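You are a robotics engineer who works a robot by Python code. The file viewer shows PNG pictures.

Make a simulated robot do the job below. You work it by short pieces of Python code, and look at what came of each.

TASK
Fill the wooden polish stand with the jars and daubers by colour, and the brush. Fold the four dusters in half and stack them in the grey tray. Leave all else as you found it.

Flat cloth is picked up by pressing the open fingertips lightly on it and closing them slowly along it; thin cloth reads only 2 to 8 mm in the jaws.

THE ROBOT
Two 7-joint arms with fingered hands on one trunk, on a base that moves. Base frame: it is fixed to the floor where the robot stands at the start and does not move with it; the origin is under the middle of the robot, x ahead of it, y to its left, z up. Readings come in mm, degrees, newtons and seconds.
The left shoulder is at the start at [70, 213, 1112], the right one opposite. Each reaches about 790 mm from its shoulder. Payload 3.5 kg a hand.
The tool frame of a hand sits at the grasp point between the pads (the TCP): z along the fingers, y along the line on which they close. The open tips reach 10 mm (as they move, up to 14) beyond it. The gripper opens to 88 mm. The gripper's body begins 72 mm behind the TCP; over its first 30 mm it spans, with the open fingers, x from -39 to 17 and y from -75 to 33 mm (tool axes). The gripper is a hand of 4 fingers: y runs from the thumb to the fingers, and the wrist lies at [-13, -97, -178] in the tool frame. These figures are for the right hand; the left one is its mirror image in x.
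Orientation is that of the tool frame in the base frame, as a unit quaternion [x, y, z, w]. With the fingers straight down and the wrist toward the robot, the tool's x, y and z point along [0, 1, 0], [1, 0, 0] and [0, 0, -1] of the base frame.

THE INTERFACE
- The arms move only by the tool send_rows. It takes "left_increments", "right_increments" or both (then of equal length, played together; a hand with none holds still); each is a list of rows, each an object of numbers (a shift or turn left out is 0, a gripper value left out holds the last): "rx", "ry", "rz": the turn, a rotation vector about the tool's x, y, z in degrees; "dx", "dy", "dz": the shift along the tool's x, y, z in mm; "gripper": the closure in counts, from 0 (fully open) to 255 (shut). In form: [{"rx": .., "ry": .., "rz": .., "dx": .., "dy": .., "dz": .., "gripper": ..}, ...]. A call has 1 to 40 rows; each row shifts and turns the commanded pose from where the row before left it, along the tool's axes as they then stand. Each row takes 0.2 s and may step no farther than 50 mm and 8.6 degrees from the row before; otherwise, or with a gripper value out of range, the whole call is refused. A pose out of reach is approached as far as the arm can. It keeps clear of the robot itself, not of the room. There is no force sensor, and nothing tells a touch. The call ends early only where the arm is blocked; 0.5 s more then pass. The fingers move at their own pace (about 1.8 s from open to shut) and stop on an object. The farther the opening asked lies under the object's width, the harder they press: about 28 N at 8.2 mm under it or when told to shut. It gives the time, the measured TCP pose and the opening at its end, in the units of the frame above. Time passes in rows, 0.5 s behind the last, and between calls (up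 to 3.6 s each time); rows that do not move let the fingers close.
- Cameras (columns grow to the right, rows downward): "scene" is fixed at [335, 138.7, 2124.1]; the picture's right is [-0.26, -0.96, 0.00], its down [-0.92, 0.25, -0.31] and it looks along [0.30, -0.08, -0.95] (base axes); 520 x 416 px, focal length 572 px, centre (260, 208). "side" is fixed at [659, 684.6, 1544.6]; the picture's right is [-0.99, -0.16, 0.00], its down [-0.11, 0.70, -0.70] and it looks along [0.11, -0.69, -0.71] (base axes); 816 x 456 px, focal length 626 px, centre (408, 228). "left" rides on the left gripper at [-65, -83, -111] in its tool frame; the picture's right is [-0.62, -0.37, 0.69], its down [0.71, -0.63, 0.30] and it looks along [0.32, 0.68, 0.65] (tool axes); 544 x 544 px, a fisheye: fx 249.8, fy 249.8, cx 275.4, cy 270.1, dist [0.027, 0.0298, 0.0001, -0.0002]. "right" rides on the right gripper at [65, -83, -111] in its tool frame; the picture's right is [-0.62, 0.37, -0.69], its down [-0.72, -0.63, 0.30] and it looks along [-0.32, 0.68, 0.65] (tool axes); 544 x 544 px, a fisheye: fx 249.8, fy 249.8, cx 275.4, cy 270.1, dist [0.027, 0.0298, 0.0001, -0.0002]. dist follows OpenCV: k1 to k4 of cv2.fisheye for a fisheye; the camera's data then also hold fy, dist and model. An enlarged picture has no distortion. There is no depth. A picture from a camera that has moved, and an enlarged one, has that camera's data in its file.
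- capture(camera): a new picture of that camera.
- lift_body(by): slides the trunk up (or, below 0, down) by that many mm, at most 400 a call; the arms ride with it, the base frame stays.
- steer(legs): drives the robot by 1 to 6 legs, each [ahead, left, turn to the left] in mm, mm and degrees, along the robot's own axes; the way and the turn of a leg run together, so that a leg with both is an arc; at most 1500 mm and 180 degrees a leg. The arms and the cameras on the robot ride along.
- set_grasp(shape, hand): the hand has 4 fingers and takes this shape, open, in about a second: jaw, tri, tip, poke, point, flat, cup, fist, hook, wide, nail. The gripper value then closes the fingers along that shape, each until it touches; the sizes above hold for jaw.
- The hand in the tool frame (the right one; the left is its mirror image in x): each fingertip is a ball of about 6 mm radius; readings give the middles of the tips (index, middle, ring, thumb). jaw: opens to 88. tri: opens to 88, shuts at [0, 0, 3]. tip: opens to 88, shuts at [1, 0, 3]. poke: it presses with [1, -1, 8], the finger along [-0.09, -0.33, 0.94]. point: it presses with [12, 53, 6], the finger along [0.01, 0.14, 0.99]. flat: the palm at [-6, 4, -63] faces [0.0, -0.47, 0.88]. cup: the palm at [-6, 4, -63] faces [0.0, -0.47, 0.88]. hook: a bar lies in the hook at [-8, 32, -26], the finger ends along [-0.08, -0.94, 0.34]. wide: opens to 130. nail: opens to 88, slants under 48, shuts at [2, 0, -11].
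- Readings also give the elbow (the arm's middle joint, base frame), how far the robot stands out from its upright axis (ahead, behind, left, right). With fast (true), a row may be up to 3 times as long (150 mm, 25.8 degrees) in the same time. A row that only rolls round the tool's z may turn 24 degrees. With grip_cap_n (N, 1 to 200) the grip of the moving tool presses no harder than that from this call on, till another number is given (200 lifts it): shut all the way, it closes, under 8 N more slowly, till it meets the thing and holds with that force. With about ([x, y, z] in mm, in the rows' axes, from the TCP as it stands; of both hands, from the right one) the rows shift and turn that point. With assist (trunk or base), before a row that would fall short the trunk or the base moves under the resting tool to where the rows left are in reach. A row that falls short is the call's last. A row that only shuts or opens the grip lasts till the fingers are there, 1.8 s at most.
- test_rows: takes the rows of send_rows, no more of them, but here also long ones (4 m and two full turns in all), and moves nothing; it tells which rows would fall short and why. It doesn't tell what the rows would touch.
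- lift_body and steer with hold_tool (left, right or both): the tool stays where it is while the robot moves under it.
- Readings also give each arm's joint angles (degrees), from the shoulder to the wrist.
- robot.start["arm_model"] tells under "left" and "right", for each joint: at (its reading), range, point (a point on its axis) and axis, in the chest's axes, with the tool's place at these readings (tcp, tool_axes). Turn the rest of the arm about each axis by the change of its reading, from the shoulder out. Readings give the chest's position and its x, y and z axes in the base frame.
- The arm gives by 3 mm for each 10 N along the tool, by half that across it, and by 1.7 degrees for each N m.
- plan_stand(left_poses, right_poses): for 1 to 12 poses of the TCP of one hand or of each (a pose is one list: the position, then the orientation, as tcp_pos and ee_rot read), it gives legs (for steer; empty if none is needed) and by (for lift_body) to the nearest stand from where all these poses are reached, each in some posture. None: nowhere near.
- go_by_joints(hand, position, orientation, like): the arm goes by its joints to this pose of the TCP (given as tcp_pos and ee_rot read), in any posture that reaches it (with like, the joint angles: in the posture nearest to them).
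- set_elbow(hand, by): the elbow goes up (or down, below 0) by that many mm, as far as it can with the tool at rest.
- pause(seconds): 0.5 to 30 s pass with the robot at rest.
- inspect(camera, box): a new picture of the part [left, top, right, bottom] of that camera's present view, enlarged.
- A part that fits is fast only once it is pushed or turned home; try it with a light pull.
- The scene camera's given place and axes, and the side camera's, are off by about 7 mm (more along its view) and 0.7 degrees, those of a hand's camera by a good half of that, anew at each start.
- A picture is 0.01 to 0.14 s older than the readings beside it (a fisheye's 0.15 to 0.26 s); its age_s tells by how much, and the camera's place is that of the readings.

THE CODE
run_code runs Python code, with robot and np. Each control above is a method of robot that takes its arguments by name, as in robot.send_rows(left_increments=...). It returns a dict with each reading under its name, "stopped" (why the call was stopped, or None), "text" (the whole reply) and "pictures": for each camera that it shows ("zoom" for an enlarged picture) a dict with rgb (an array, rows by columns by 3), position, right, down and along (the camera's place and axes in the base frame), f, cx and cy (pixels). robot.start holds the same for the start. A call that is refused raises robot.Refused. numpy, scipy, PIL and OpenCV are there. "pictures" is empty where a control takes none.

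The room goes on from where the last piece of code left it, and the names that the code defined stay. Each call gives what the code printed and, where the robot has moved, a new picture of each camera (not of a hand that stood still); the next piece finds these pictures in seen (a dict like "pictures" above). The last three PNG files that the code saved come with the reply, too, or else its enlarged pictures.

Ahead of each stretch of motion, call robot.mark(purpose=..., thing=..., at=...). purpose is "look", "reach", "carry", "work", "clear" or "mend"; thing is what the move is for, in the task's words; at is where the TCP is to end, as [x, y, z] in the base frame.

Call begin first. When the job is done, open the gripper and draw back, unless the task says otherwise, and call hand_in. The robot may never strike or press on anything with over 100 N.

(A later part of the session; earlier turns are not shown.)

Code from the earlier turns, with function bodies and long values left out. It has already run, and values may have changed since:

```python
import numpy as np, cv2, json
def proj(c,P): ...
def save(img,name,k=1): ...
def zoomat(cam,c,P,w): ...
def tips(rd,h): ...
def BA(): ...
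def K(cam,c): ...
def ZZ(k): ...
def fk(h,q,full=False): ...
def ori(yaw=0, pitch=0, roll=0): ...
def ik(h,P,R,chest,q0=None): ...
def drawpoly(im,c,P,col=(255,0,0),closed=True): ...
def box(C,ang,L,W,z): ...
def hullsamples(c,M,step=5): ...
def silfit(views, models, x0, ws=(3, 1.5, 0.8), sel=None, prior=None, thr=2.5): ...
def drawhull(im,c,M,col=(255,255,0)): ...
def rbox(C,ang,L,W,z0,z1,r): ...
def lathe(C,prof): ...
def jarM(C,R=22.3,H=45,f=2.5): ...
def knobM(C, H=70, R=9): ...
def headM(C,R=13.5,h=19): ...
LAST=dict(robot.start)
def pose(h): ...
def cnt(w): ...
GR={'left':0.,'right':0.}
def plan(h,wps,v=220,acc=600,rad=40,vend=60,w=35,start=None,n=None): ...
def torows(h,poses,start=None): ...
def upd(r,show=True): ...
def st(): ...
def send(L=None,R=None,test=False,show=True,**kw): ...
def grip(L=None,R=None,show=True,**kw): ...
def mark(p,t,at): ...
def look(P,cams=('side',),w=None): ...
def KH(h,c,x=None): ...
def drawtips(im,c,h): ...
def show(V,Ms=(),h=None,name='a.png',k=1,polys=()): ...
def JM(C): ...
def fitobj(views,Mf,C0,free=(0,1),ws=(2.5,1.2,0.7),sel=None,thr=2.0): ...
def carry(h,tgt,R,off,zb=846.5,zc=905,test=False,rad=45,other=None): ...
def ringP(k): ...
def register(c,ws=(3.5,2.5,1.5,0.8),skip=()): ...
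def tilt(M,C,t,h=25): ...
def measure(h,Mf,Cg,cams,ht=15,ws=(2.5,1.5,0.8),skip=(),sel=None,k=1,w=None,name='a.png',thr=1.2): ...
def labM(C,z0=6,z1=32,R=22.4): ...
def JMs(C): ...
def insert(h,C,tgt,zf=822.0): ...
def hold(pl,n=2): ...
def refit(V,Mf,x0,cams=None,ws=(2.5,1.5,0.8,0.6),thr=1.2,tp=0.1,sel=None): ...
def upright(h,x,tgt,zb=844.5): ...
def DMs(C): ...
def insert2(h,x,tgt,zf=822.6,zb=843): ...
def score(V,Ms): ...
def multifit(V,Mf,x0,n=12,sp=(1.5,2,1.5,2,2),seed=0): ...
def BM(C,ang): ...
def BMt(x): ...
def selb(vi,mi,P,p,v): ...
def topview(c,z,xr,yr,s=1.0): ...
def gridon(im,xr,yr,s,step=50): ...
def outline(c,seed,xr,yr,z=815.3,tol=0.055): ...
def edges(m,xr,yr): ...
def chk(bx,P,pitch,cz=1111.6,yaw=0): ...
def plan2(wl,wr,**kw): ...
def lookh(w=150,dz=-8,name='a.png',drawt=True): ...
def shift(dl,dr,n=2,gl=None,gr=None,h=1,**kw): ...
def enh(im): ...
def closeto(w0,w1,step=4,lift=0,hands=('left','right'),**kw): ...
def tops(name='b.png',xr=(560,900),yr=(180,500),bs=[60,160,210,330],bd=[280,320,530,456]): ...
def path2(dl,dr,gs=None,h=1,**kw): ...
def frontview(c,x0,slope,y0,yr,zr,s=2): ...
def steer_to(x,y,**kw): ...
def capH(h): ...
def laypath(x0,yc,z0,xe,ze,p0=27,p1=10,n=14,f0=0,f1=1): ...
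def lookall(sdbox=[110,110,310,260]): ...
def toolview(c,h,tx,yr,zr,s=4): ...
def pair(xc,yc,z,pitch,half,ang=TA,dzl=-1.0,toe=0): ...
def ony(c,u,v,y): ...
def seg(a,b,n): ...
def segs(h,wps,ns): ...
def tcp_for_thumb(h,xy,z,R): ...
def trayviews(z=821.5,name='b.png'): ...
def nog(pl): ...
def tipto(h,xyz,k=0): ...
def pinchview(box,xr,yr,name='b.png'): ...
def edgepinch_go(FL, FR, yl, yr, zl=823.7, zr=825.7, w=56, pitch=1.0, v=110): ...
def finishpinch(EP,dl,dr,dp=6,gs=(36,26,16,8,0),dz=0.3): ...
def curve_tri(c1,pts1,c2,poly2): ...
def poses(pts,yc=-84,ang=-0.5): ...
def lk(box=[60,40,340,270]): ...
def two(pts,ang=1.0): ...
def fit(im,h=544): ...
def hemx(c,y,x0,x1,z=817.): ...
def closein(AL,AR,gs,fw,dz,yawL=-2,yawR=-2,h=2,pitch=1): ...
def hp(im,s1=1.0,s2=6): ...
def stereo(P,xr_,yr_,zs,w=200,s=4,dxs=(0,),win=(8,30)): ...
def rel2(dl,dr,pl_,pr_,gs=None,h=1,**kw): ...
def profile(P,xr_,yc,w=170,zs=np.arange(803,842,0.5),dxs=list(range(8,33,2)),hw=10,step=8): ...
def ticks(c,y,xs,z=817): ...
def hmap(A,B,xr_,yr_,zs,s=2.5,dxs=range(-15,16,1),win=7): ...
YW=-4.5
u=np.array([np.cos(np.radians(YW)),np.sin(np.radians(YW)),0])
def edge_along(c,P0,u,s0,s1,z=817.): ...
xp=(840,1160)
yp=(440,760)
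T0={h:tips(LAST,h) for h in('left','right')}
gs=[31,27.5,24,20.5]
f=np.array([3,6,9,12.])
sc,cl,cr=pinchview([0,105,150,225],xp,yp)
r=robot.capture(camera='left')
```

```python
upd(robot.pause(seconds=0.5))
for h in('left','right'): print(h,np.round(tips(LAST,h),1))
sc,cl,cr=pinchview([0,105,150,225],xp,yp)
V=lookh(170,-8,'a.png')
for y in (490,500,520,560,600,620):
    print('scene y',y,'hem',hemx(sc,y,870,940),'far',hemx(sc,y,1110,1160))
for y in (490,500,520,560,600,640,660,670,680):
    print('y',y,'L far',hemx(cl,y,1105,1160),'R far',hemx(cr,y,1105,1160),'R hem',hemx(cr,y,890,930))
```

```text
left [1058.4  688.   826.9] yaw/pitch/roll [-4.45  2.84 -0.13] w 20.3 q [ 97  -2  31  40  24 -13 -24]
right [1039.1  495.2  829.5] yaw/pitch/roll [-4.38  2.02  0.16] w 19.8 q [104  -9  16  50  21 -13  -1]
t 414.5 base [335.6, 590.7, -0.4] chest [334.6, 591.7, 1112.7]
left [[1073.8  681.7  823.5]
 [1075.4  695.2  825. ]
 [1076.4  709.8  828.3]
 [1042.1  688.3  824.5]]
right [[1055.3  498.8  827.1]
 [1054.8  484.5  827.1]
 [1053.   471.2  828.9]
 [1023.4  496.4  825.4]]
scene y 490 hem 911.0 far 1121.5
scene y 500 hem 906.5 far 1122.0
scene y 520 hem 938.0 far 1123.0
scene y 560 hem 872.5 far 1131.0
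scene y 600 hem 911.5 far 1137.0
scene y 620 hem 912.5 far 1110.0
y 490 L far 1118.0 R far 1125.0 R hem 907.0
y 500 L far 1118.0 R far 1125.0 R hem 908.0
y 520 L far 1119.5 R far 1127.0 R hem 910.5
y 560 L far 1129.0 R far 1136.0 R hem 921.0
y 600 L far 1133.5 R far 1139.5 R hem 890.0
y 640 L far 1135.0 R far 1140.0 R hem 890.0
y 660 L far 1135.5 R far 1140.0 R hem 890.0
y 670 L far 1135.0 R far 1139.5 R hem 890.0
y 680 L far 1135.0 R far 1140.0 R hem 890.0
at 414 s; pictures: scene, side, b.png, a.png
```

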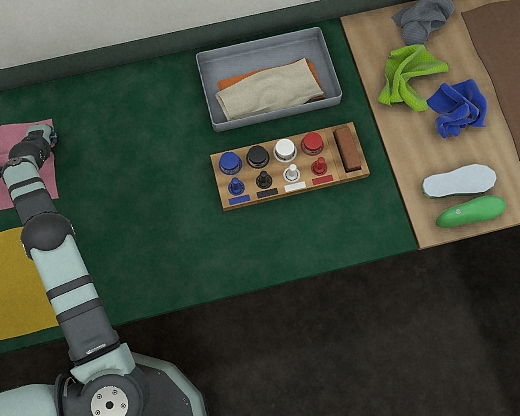

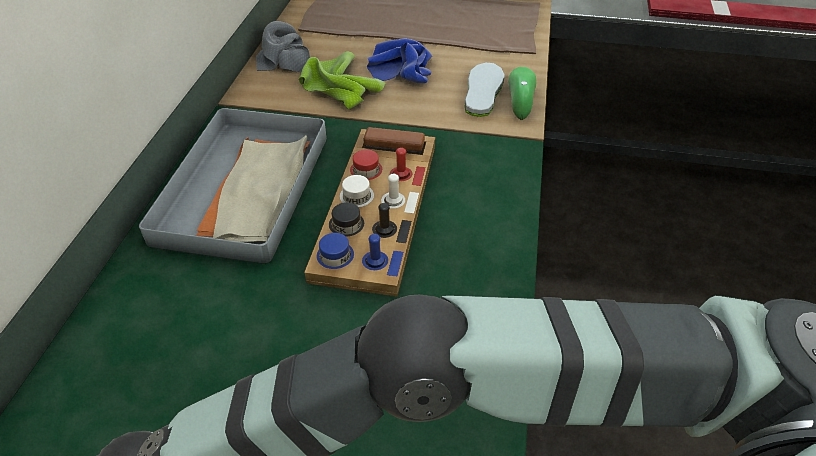

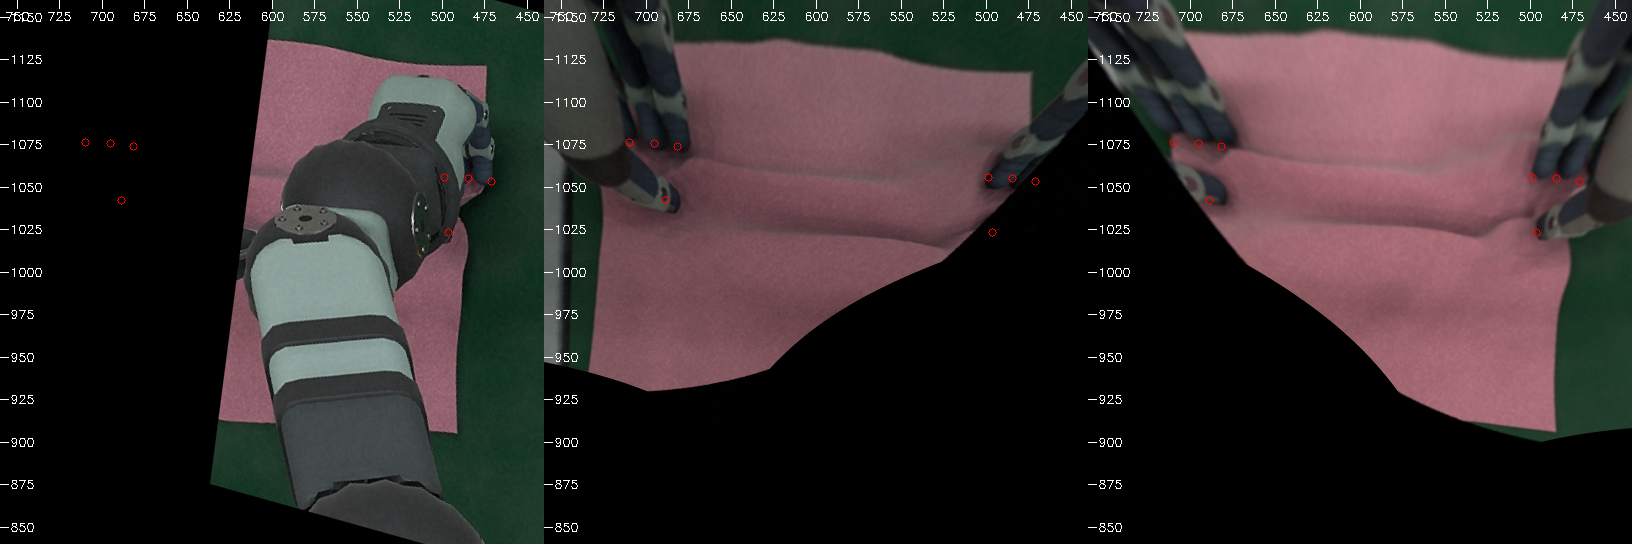

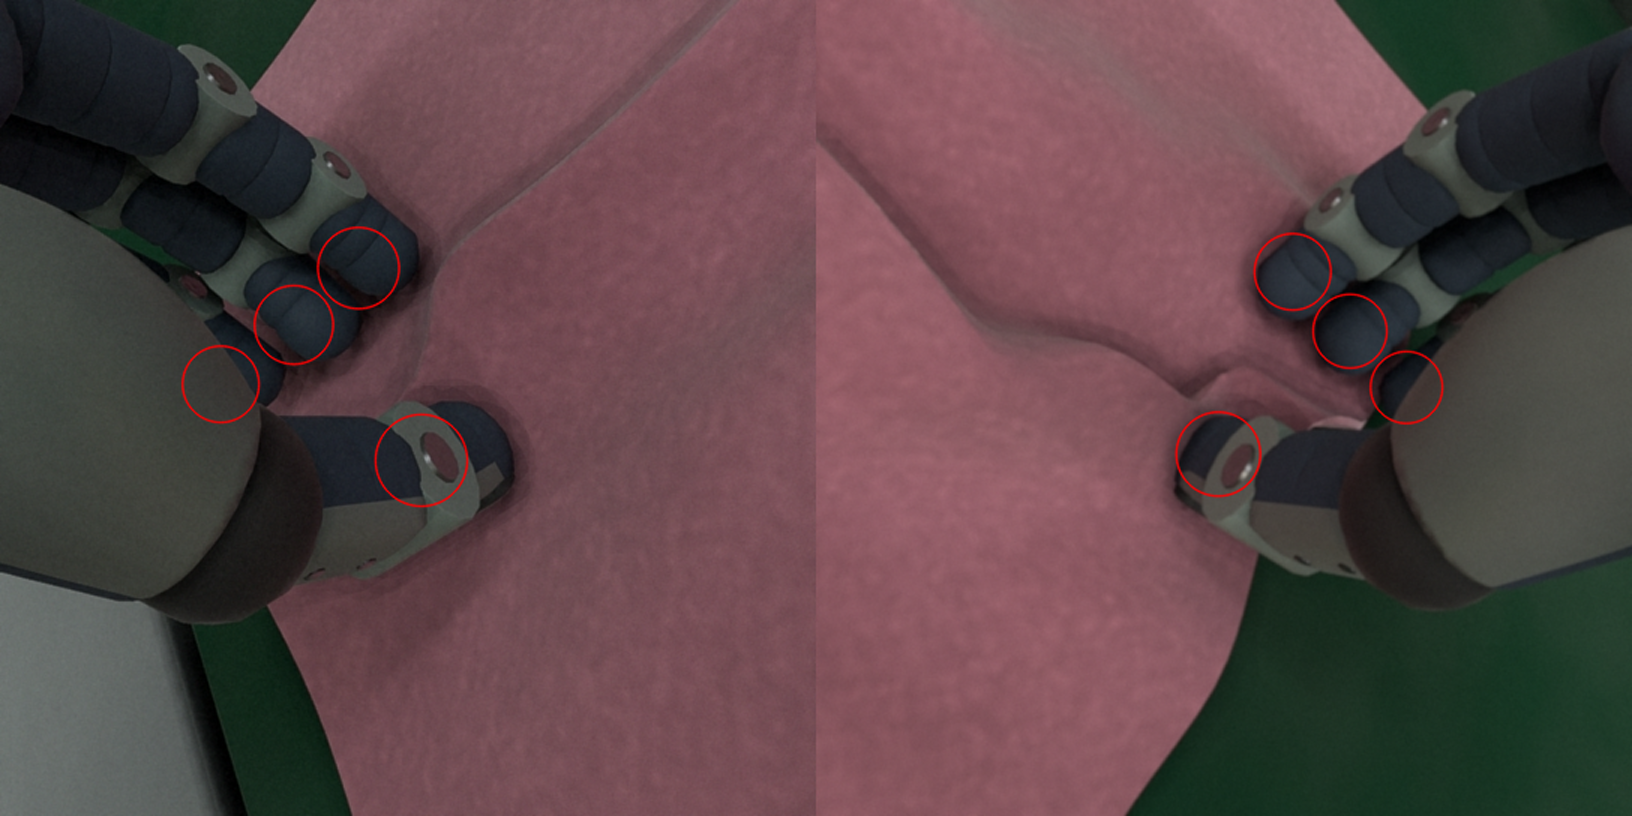

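```python
def mosaic(h,pts,w=150):
    c=capH(h);return [KH(h,zoomat(h,c,np.array(p,float),w)) for p in pts]
def mtop(cs,z,xr,yr,s):
    xs=np.arange(xr[1],xr[0],-1/s);ys=np.arange(yr[1],yr[0],-1/s)
    X,Y=np.meshgrid(xs,ys,indexing='ij');P=np.c_[X.ravel(),Y.ravel(),np.full(X.size,z)]
    out=np.zeros(X.shape,np.float32);best=np.full(X.shape,-1e9,np.float32)
    for c in cs:
        p=proj(c,P);H,W=c['rgb'].shape[:2]
        m=np.minimum(np.minimum(p[:,0],W-p[:,0]),np.minimum(p[:,1],H-p[:,1])).reshape(X.shape).astype(np.float32)
        if 'g' not in c: c['g']=cv2.GaussianBlur(c['rgb'].astype(np.float32).mean(2),(0,0),1.0)
        v=cv2.remap(c['g'],(p[:,0]-.5).reshape(X.shape).astype(np.float32),(p[:,1]-.5).reshape(X.shape).astype(np.float32),cv2.INTER_LINEAR)
        v=v-cv2.GaussianBlur(v,(0,0),2.0*s)
        k=(m>best)&(m>12);out[k]=v[k];best[k]=m[k]
    return out
pts=[(x,y,820) for x in (975,1025,1085) for y in (520,570,620,670)]
ML=mosaic('left',pts);MR=mosaic('right',pts)
xr=(940,1140);yr=(480,720)
a=mtop(ML,817,xr,yr,3);b=mtop(MR,817,xr,yr,3)
save(np.clip(np.hstack([a,b])*20+128,0,255).astype(np.uint8),'a.png',1)
print(ML[0]['position'],MR[0]['position'],ML[0]['rgb'].shape)
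```

```text
[967.54 632.02 926.16] [954.19 564.02 939.79] (544, 544, 3)
at 414 s; pictures: a.png
```

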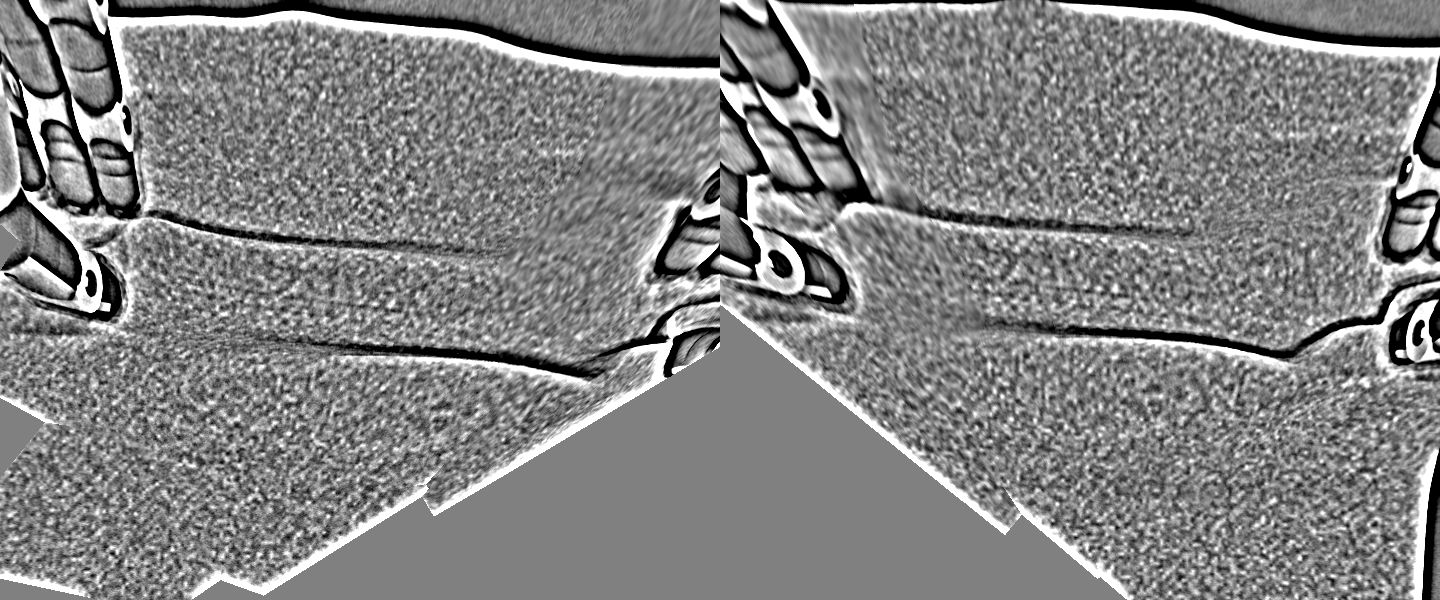

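```python
def stereo(ML,MR,xr,yr,ys,xs,s=3,wx=4,wy=10,zs=(817,824,831,838)):
    A={z:(mtop(ML,z,xr,yr,s),mtop(MR,z,xr,yr,s)) for z in zs};out={}
    for y in ys:
        rows=[]
        for x in xs:
            best=None
            for z,(a,b) in A.items():
                i=int((xr[1]-x)*s);j=int((yr[1]-y)*s);hx,hy=wx*s,wy*s;sx,sy=8*s,8*s
                if i-hx-sx<0 or j-hy-sy<0 or i+hx+sx>=a.shape[0] or j+hy+sy>=a.shape[1]: continue
                t=np.clip(a[i-hx:i+hx+1,j-hy:j+hy+1],-4,4);w=np.clip(b[i-hx-sx:i+hx+sx+1,j-hy-sy:j+hy+sy+1],-4,4)
                if t.std()<.2 or w.std()<.2: continue
                m=cv2.matchTemplate(w,t,cv2.TM_CCOEFF_NORMED);_,mx,_,loc=cv2.minMaxLoc(m)
                if best is None or mx>best[0]: best=(mx,z,x-(loc[1]-sx)/s,y-(loc[0]-sy)/s)
            if best and best[0]>0.33:
                mx,z,x2,y2=best;o1,o2=ML[0]['position'],MR[0]['position']
                d1=np.array([x,y,z])-o1;d2=np.array([x2,y2,z])-o2
                t=np.linalg.lstsq(np.c_[d1,-d2],o2-o1,rcond=None)[0];p1=o1+t[0]*d1;p2=o2+t[1]*d2
                rows.append(np.r_[(p1+p2)/2,mx,np.linalg.norm(p1-p2)])
        out[y]=np.array(rows)
    return out
xr=(930,1160);yr=(470,720)
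out=stereo(ML,MR,xr,yr,[530,560,600,630,655],np.arange(950,1135,3))
im=np.full((900,1200,3),255,np.uint8)
for k,(y,r) in enumerate(out.items()):
    y0=160+k*175
    for x in range(940,1150,10):
        cv2.line(im,((x-930)*5,y0-130),((x-930)*5,y0+10),(220,220,220),1)
        if x%20==0: cv2.putText(im,str(x),((x-930)*5-15,y0+22),0,0.4,(0,0,0),1)
    for z in (815,825,835): cv2.line(im,(0,y0-(z-815)*5),(1200,y0-(z-815)*5),(200,200,200),1)
    cv2.putText(im,'y=%d'%y,(5,y0-100),0,0.6,(0,0,0),1)
    for p in r: cv2.circle(im,(int((p[0]-930)*5),int(y0-(p[2]-815)*5)),3,(255,0,0) if p[3]>.45 else (0,0,255),-1)
save(im,'a.png')
```

```text
at 414 s; pictures: a.png
```

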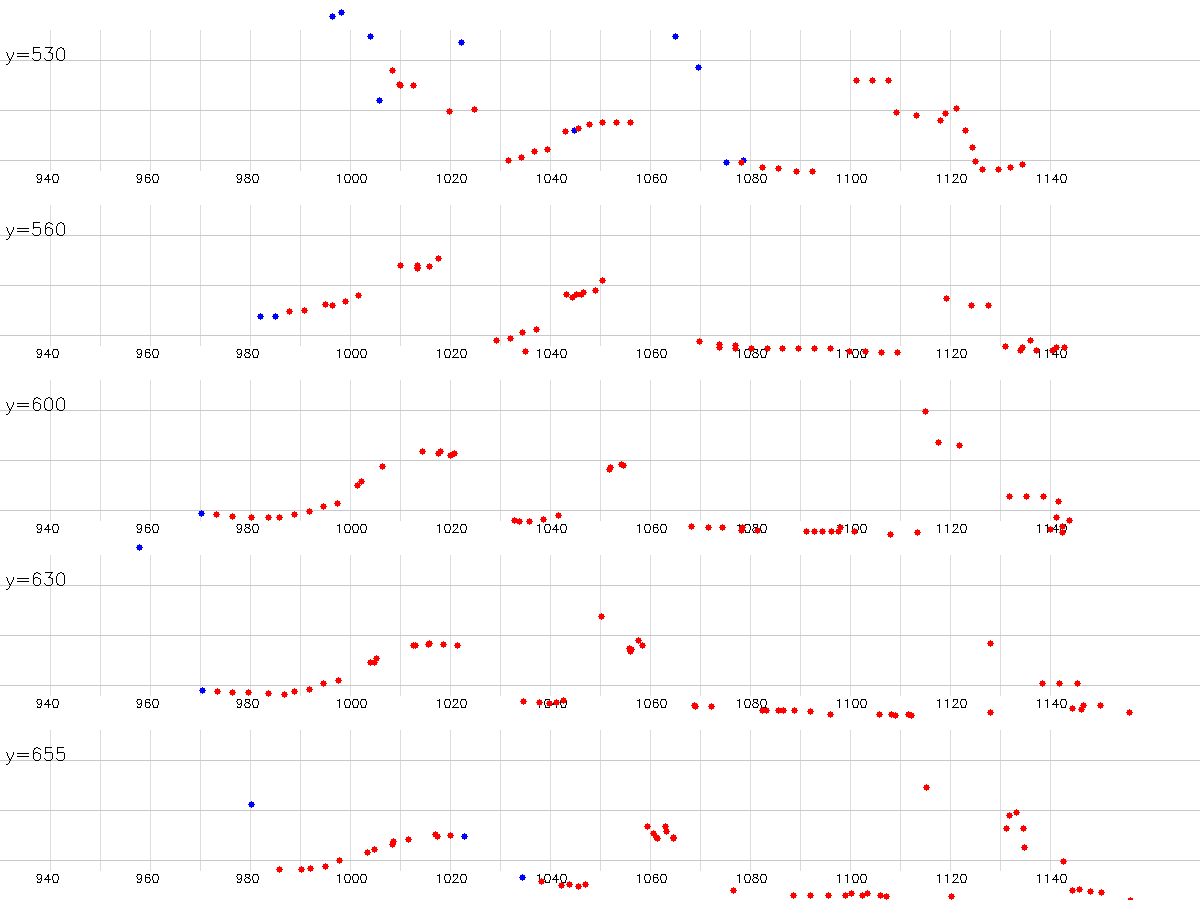

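```python
PL,RL=pose('left');PR,RR=pose('right')
tl=np.array([1031,690.5,842.]);tr=np.array([1020,497,845.])
mark('reach','pink duster',tl)
L=segs('left',[(PL+[0,0,11],None,24),(tl+[10,-1,3],None,30),(tl+[0,0,2.7],ori(YW,2.5),34)],[1,1,2])
R=segs('right',[(PR+[0,0,11],None,24),(tr+[7,-.5,3],None,30),(tr+[0,0,2.7],ori(YW,2.5),34)],[1,1,2])
send(hold(L,1),hold(R,1))
for h in('left','right'): print(h,np.round(tips(LAST,h),1))
sc,cl,cr=pinchview([0,105,150,225],xp,yp)
V=lookh(190,-22,'a.png')
for y in (490,500,600,620):
    print('scene y',y,'hem',hemx(sc,y,890,925),'far',hemx(sc,y,1110,1160))
for y in (490,500,520,560,600,640,660,670,680):
    print('y',y,'L far',hemx(cl,y,1105,1160),'R far',hemx(cr,y,1105,1160),'R hem',hemx(cr,y,890,930),'L hem',hemx(cl,y,890,930))
```

```text
left [1030.8  691.7  842.8] yaw/pitch/roll [-4.46  2.84  0.03] w 30.4 q [106   3  33  58  26  -4 -22]
right [1018.4  496.8  844.3] yaw/pitch/roll [-4.62  2.68 -0.14] w 33.0 q [111  -8  18  62  22  -7   1]
t 416.0 base [335.6, 590.7, -0.4] chest [335.1, 591.9, 1112.6]
left rows 5 err [-0.2  1.2 -1.9]
right rows 5 err [-1.6 -0.2 -3.4]
left [[1052.4  684.3  839.5]
 [1054.8  699.3  840. ]
 [1055.8  713.2  843. ]
 [1007.2  693.5  838.4]]
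right [[1041.7  499.5  843.3]
 [1041.1  486.6  841.7]
 [1040.5  471.2  844.2]
 [ 994.7  498.9  840.2]]
scene y 490 hem 904.5 far 1121.5
scene y 500 hem 906.0 far 1122.0
scene y 600 hem 923.5 far 1137.0
scene y 620 hem 912.5 far 1110.0
y 490 L far 1120.0 R far 1125.5 R hem 907.5 L hem 890.0
y 500 L far 1120.0 R far 1126.0 R hem 908.5 L hem 890.0
y 520 L far 1121.5 R far 1127.5 R hem 911.0 L hem 890.0
y 560 L far 1132.5 R far 1138.0 R hem 914.0 L hem 890.0
y 600 L far 1135.5 R far 1140.5 R hem 928.5 L hem 890.0
y 640 L far 1137.0 R far 1141.0 R hem 890.0 L hem 913.0
y 660 L far 1138.0 R far 1141.5 R hem 890.0 L hem 915.5
y 670 L far 1137.0 R far 1141.0 R hem 890.0 L hem 917.0
y 680 L far 1137.0 R far 1141.0 R hem 890.0 L hem 917.5
at 416 s; pictures: scene, right, left, side, b.png, a.png
```

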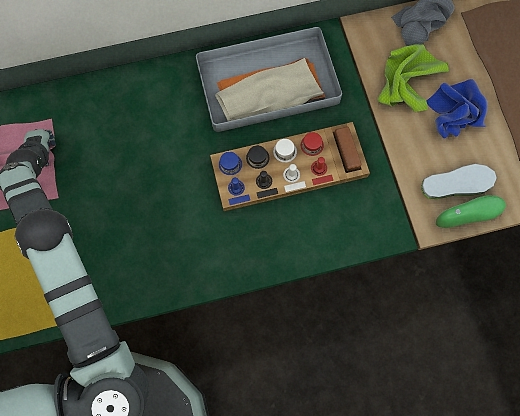

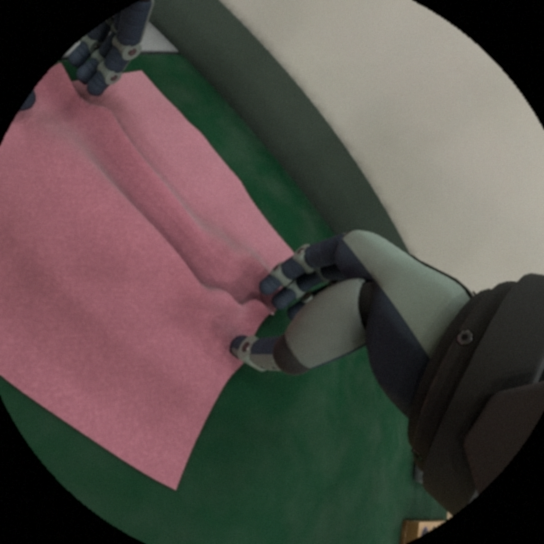

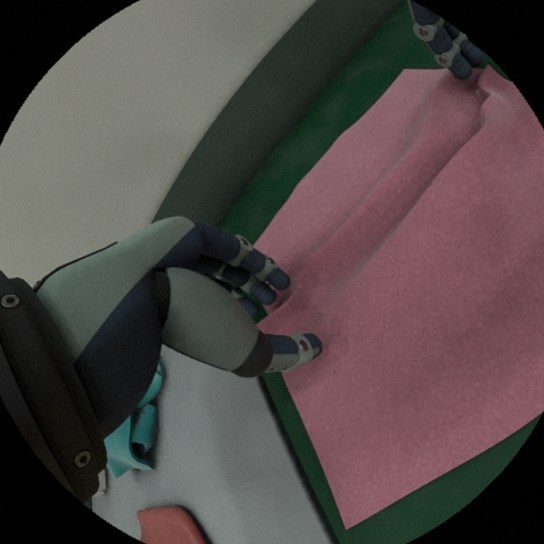

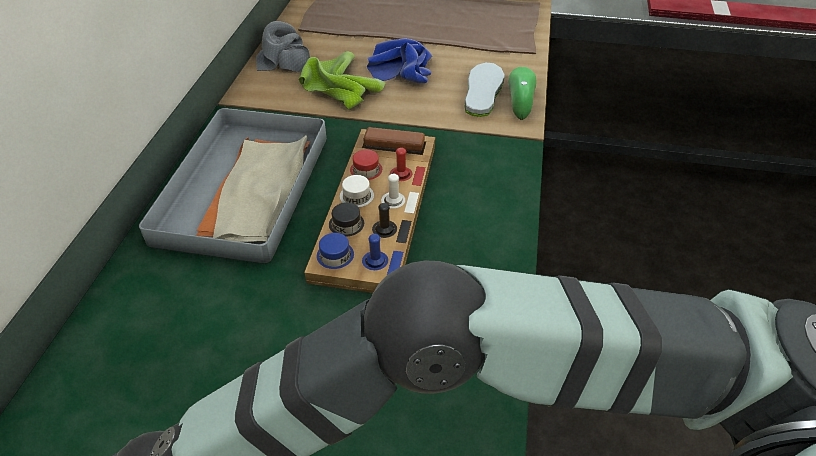

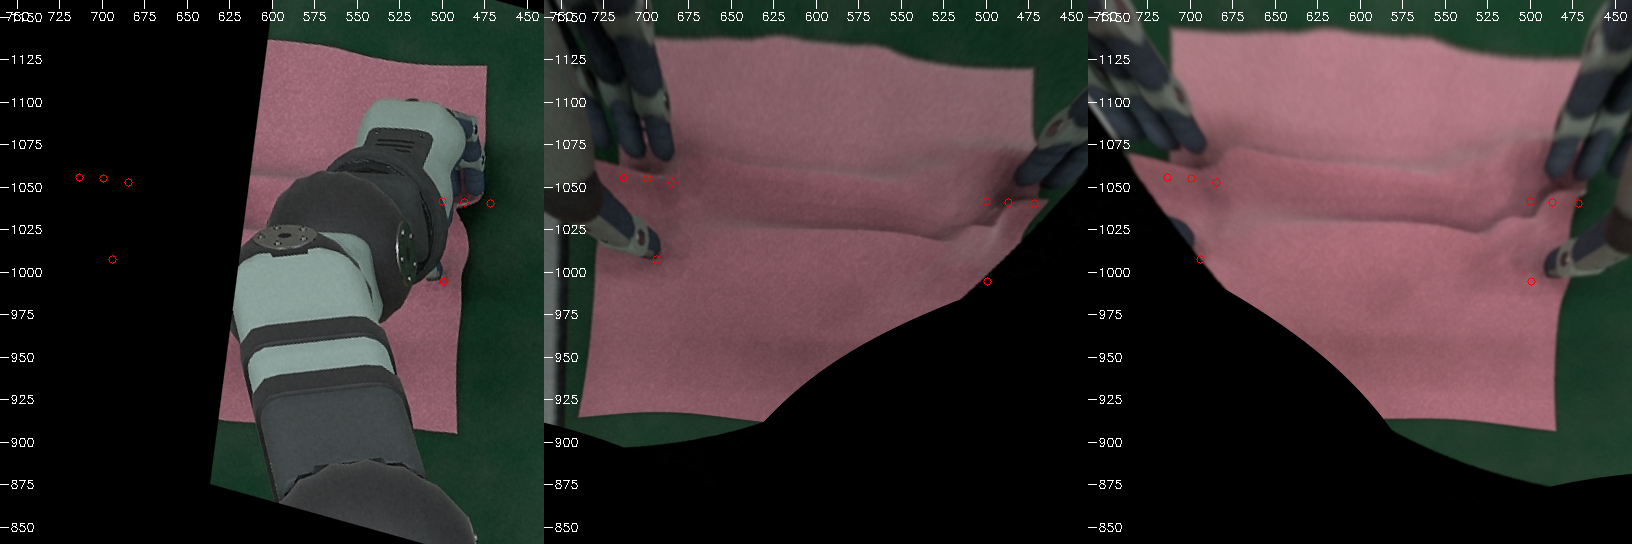

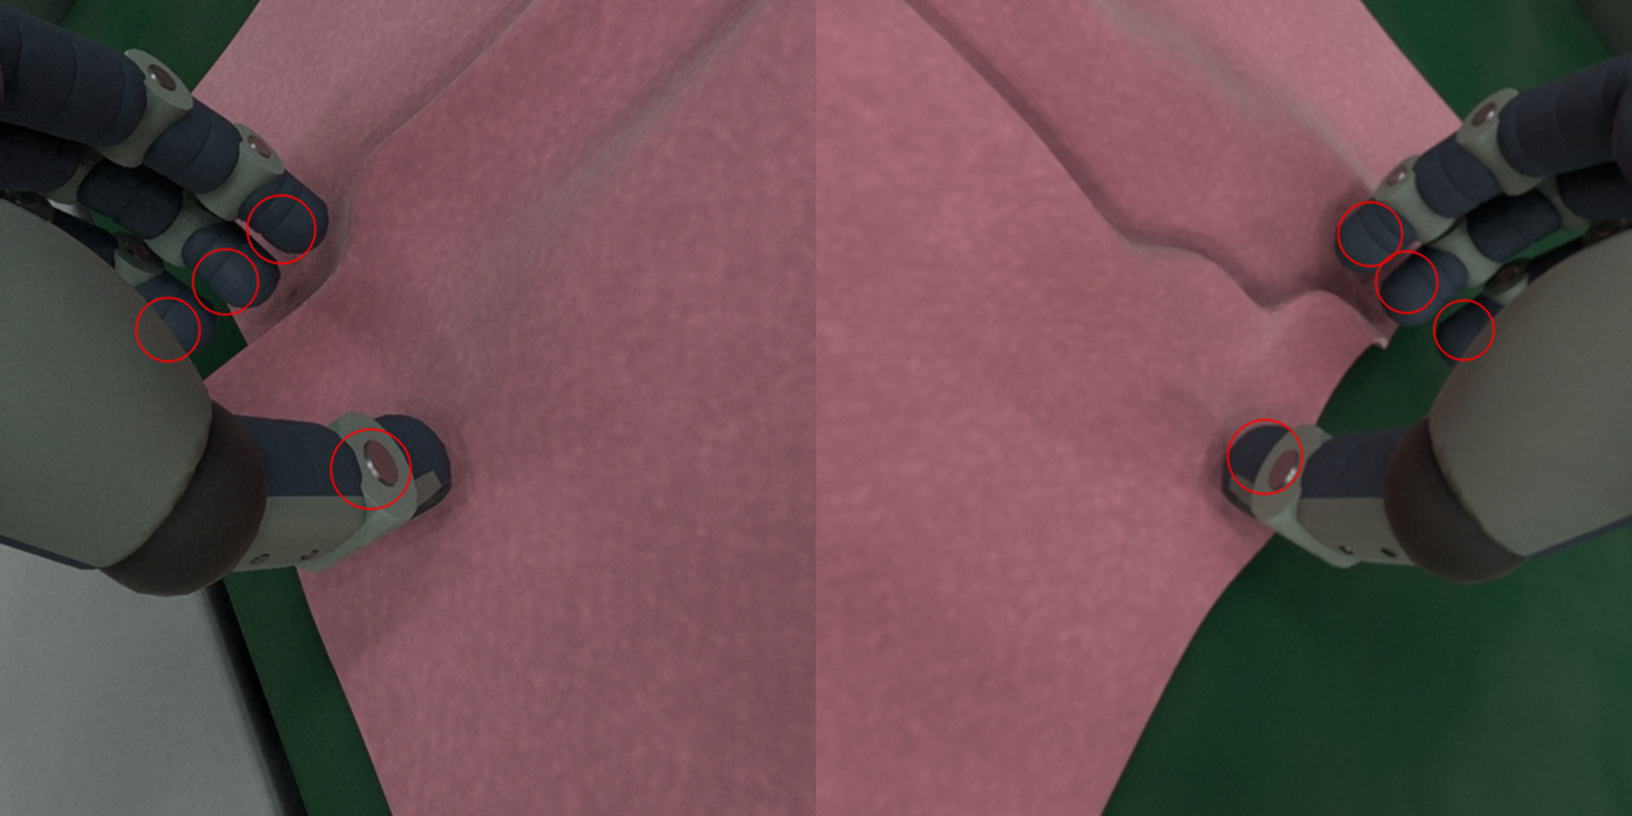

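```python
tl=np.array([1034.5,691.,824.4]);tr=np.array([1022.5,496.5,826.2])
mark('reach','pink duster',tl)
L=segs('left',[(tl+[1,0,10],ori(YW,2.3),None),(tl+[0,0,3],ori(YW,2.2),None),(tl,None,None)],[1,1,1])
R=segs('right',[(tr+[1,0,10],ori(YW,2.2),None),(tr+[0,0,3],ori(YW,2.0),None),(tr,None,None)],[1,1,1])
send(hold(L,1),hold(R,1))
for h in('left','right'): print(h,np.round(tips(LAST,h),1))
sc,cl,cr=pinchview([0,105,150,225],xp,yp)
V=lookh(170,-8,'a.png')
def edges():
    for y in (490,500,600):
        print('scene y',y,'hem',hemx(sc,y,890,935),'far',hemx(sc,y,1085,1160))
    for y in (490,500,520): print('y',y,'L far',hemx(cl,y,1085,1160),'R far',hemx(cr,y,1085,1160),'R hem',hemx(cr,y,900,935))
    for y in (660,680,700): print('y',y,'L far',hemx(cl,y,1095,1160),'R far',hemx(cr,y,1095,1160),'L hem',hemx(cl,y,908,940))
edges()
```

```text
left [1034.5  691.   826.8] yaw/pitch/roll [-4.46  2.03 -0.  ] w 33.5 q [102   1  32  53  25  -7 -23]
right [1022.9  496.9  829.7] yaw/pitch/roll [-4.62  1.87 -0.01] w 33.5 q [107  -8  17  58  22  -9   1]
t 417.3 base [335.6, 590.7, -0.4] chest [333.4, 592.0, 1112.8]
left rows 4 err [0.  0.  2.4]
right rows 4 err [0.4 0.4 3.5]
left [[1057.9  684.4  823.5]
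 [1058.5  698.6  823.6]
 [1059.5  712.5  826.6]
 [1010.6  692.2  824. ]]
right [[1046.2  499.6  828.3]
 [1045.6  486.7  826.8]
 [1045.   471.3  829.2]
 [1001.1  498.5  825.4]]
scene y 490 hem 905.0 far 1121.5
scene y 500 hem 906.0 far 1122.0
scene y 600 hem 930.0 far 1137.0
y 490 L far 1116.5 R far 1125.0 R hem 907.0
y 500 L far 1116.5 R far 1125.0 R hem 908.0
y 520 L far 1118.0 R far 1126.5 R hem 910.5
y 660 L far 1134.0 R far 1140.0 L hem 915.0
y 680 L far 1133.5 R far 1139.5 L hem 917.0
y 700 L far 1115.5 R far 1140.5 L hem 917.5
at 417 s; pictures: scene, right, left, side, b.png, a.png
```

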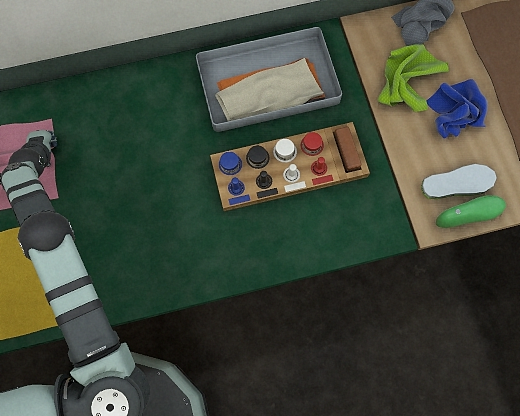

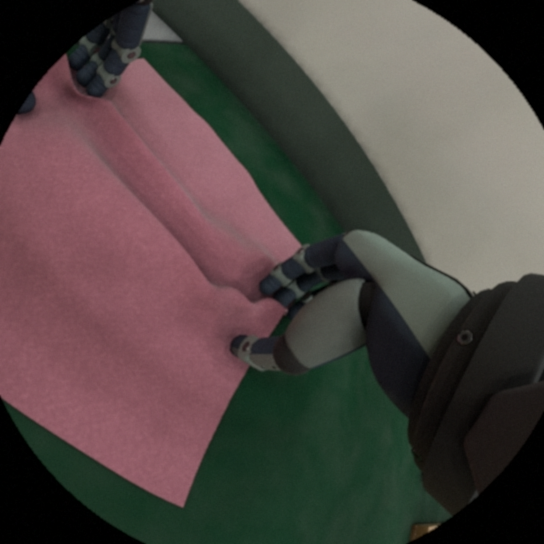

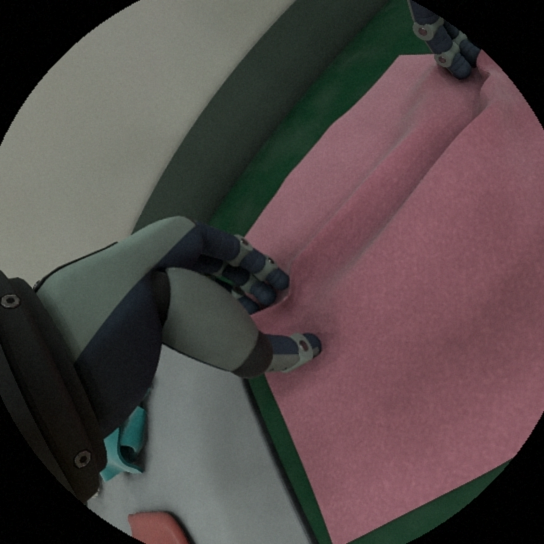

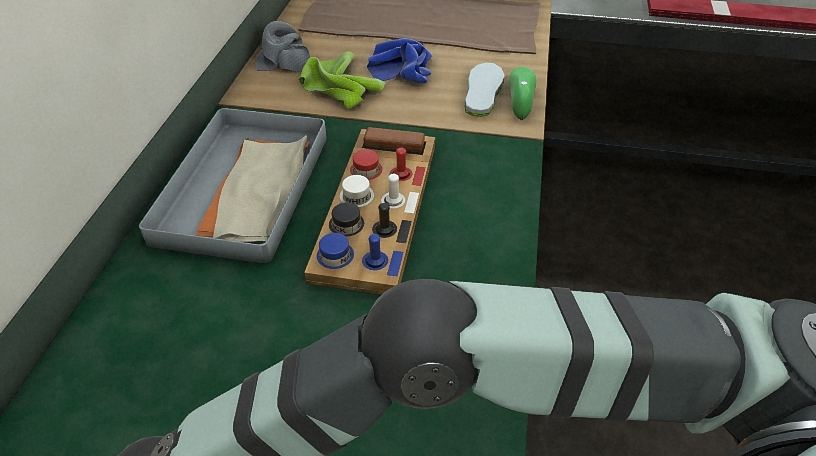

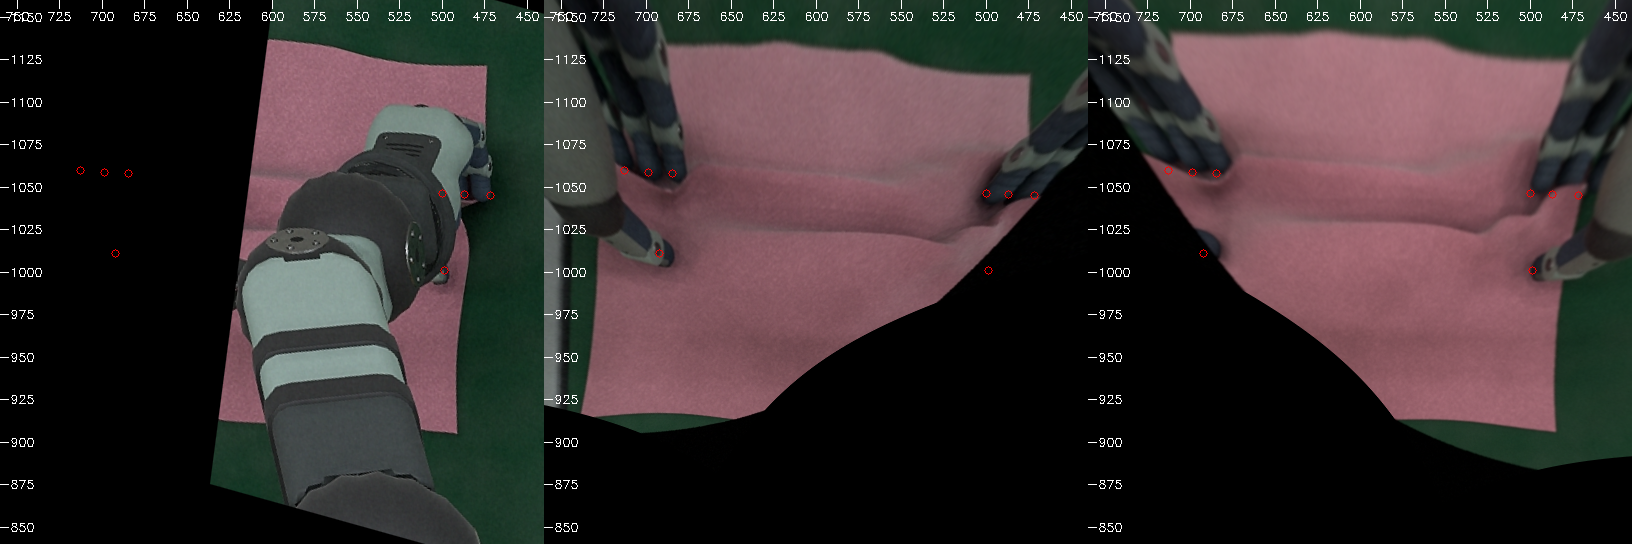

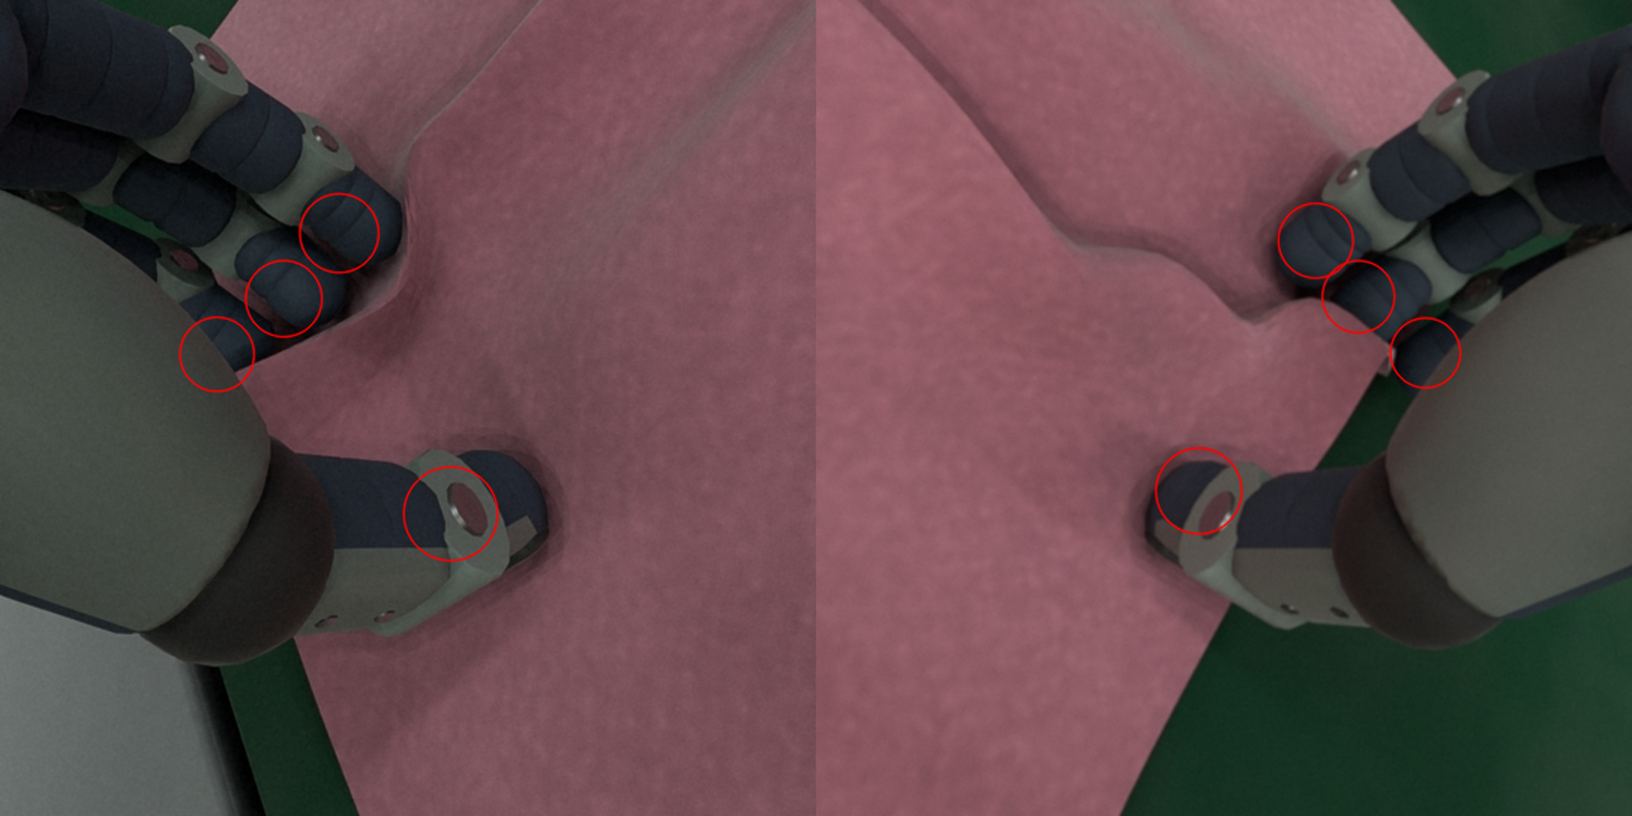

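```python
st()
ws=[30,26,22,18,13,7,0]
dl=[-u*(33.5-w)/2*0.92+[0,0,0.2] for w in ws];dr=[-u*(33.5-w)/2*0.92+[0,0,1.0] for w in ws]
ps=list(np.linspace(0.4,2.8,7))
mark('work','pink duster',pose('left')[0]+dl[-1])
rel2(dl,dr,ps,ps,ws,h=3,grip_cap_n=20)
for h in('left','right'): print(h,np.round(tips(LAST,h),1))
sc,cl,cr=pinchview([0,105,150,225],xp,yp)
V=lookh(170,-8,'a.png')
edges()
```

```text
left [1034.5  691.   826.8] yaw/pitch/roll [-4.46  2.03 -0.  ] w 33.5 q [102   1  32  53  25  -7 -23]
right [1022.9  496.9  829.7] yaw/pitch/roll [-4.62  1.87 -0.01] w 33.5 q [107  -8  17  58  22  -9   1]
t 417.3 base [335.6, 590.7, -0.4] chest [333.4, 592.0, 1112.8]
left [1019.3  691.1  827.4] yaw/pitch/roll [-4.54  5.03 -0.13] w 0.0 q [106   4  32  64  24   3 -21]
right [1007.1  498.3  828.6] yaw/pitch/roll [-4.54  4.63 -0.06] w 9.9 q [110  -8  18  67  22   0   3]
t 419.8 base [335.6, 590.7, -0.4] chest [334.2, 591.7, 1112.7]
left rows 10 err [ 0.16 -1.11  0.4 ]
right rows 10 err [-0.44  0.19 -2.1 ]
left [[1022.5  684.5  823.9]
 [1022.4  700.6  823.6]
 [1019.3  714.4  827.3]
 [1016.6  692.8  824.3]]
right [[1018.2  502.6  826.4]
 [1017.5  487.8  826.3]
 [1011.7  474.2  828.8]
 [1007.1  500.6  829.9]]
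scene y 490 hem 921.0 far 1096.5
scene y 500 hem 918.5 far 1099.0
scene y 600 hem 927.0 far 1128.0
y 490 L far 1092.0 R far 1101.0 R hem 920.0
y 500 L far 1094.5 R far 1103.5 R hem 920.5
y 520 L far 1100.0 R far 1109.5 R hem 921.5
y 660 L far 1126.5 R far 1132.0 L hem 929.0
y 680 L far 1127.0 R far 1132.5 L hem 932.5
y 700 L far 1128.5 R far 1133.0 L hem 934.5
at 421 s; pictures: scene, right, left, side, b.png, a.png
```

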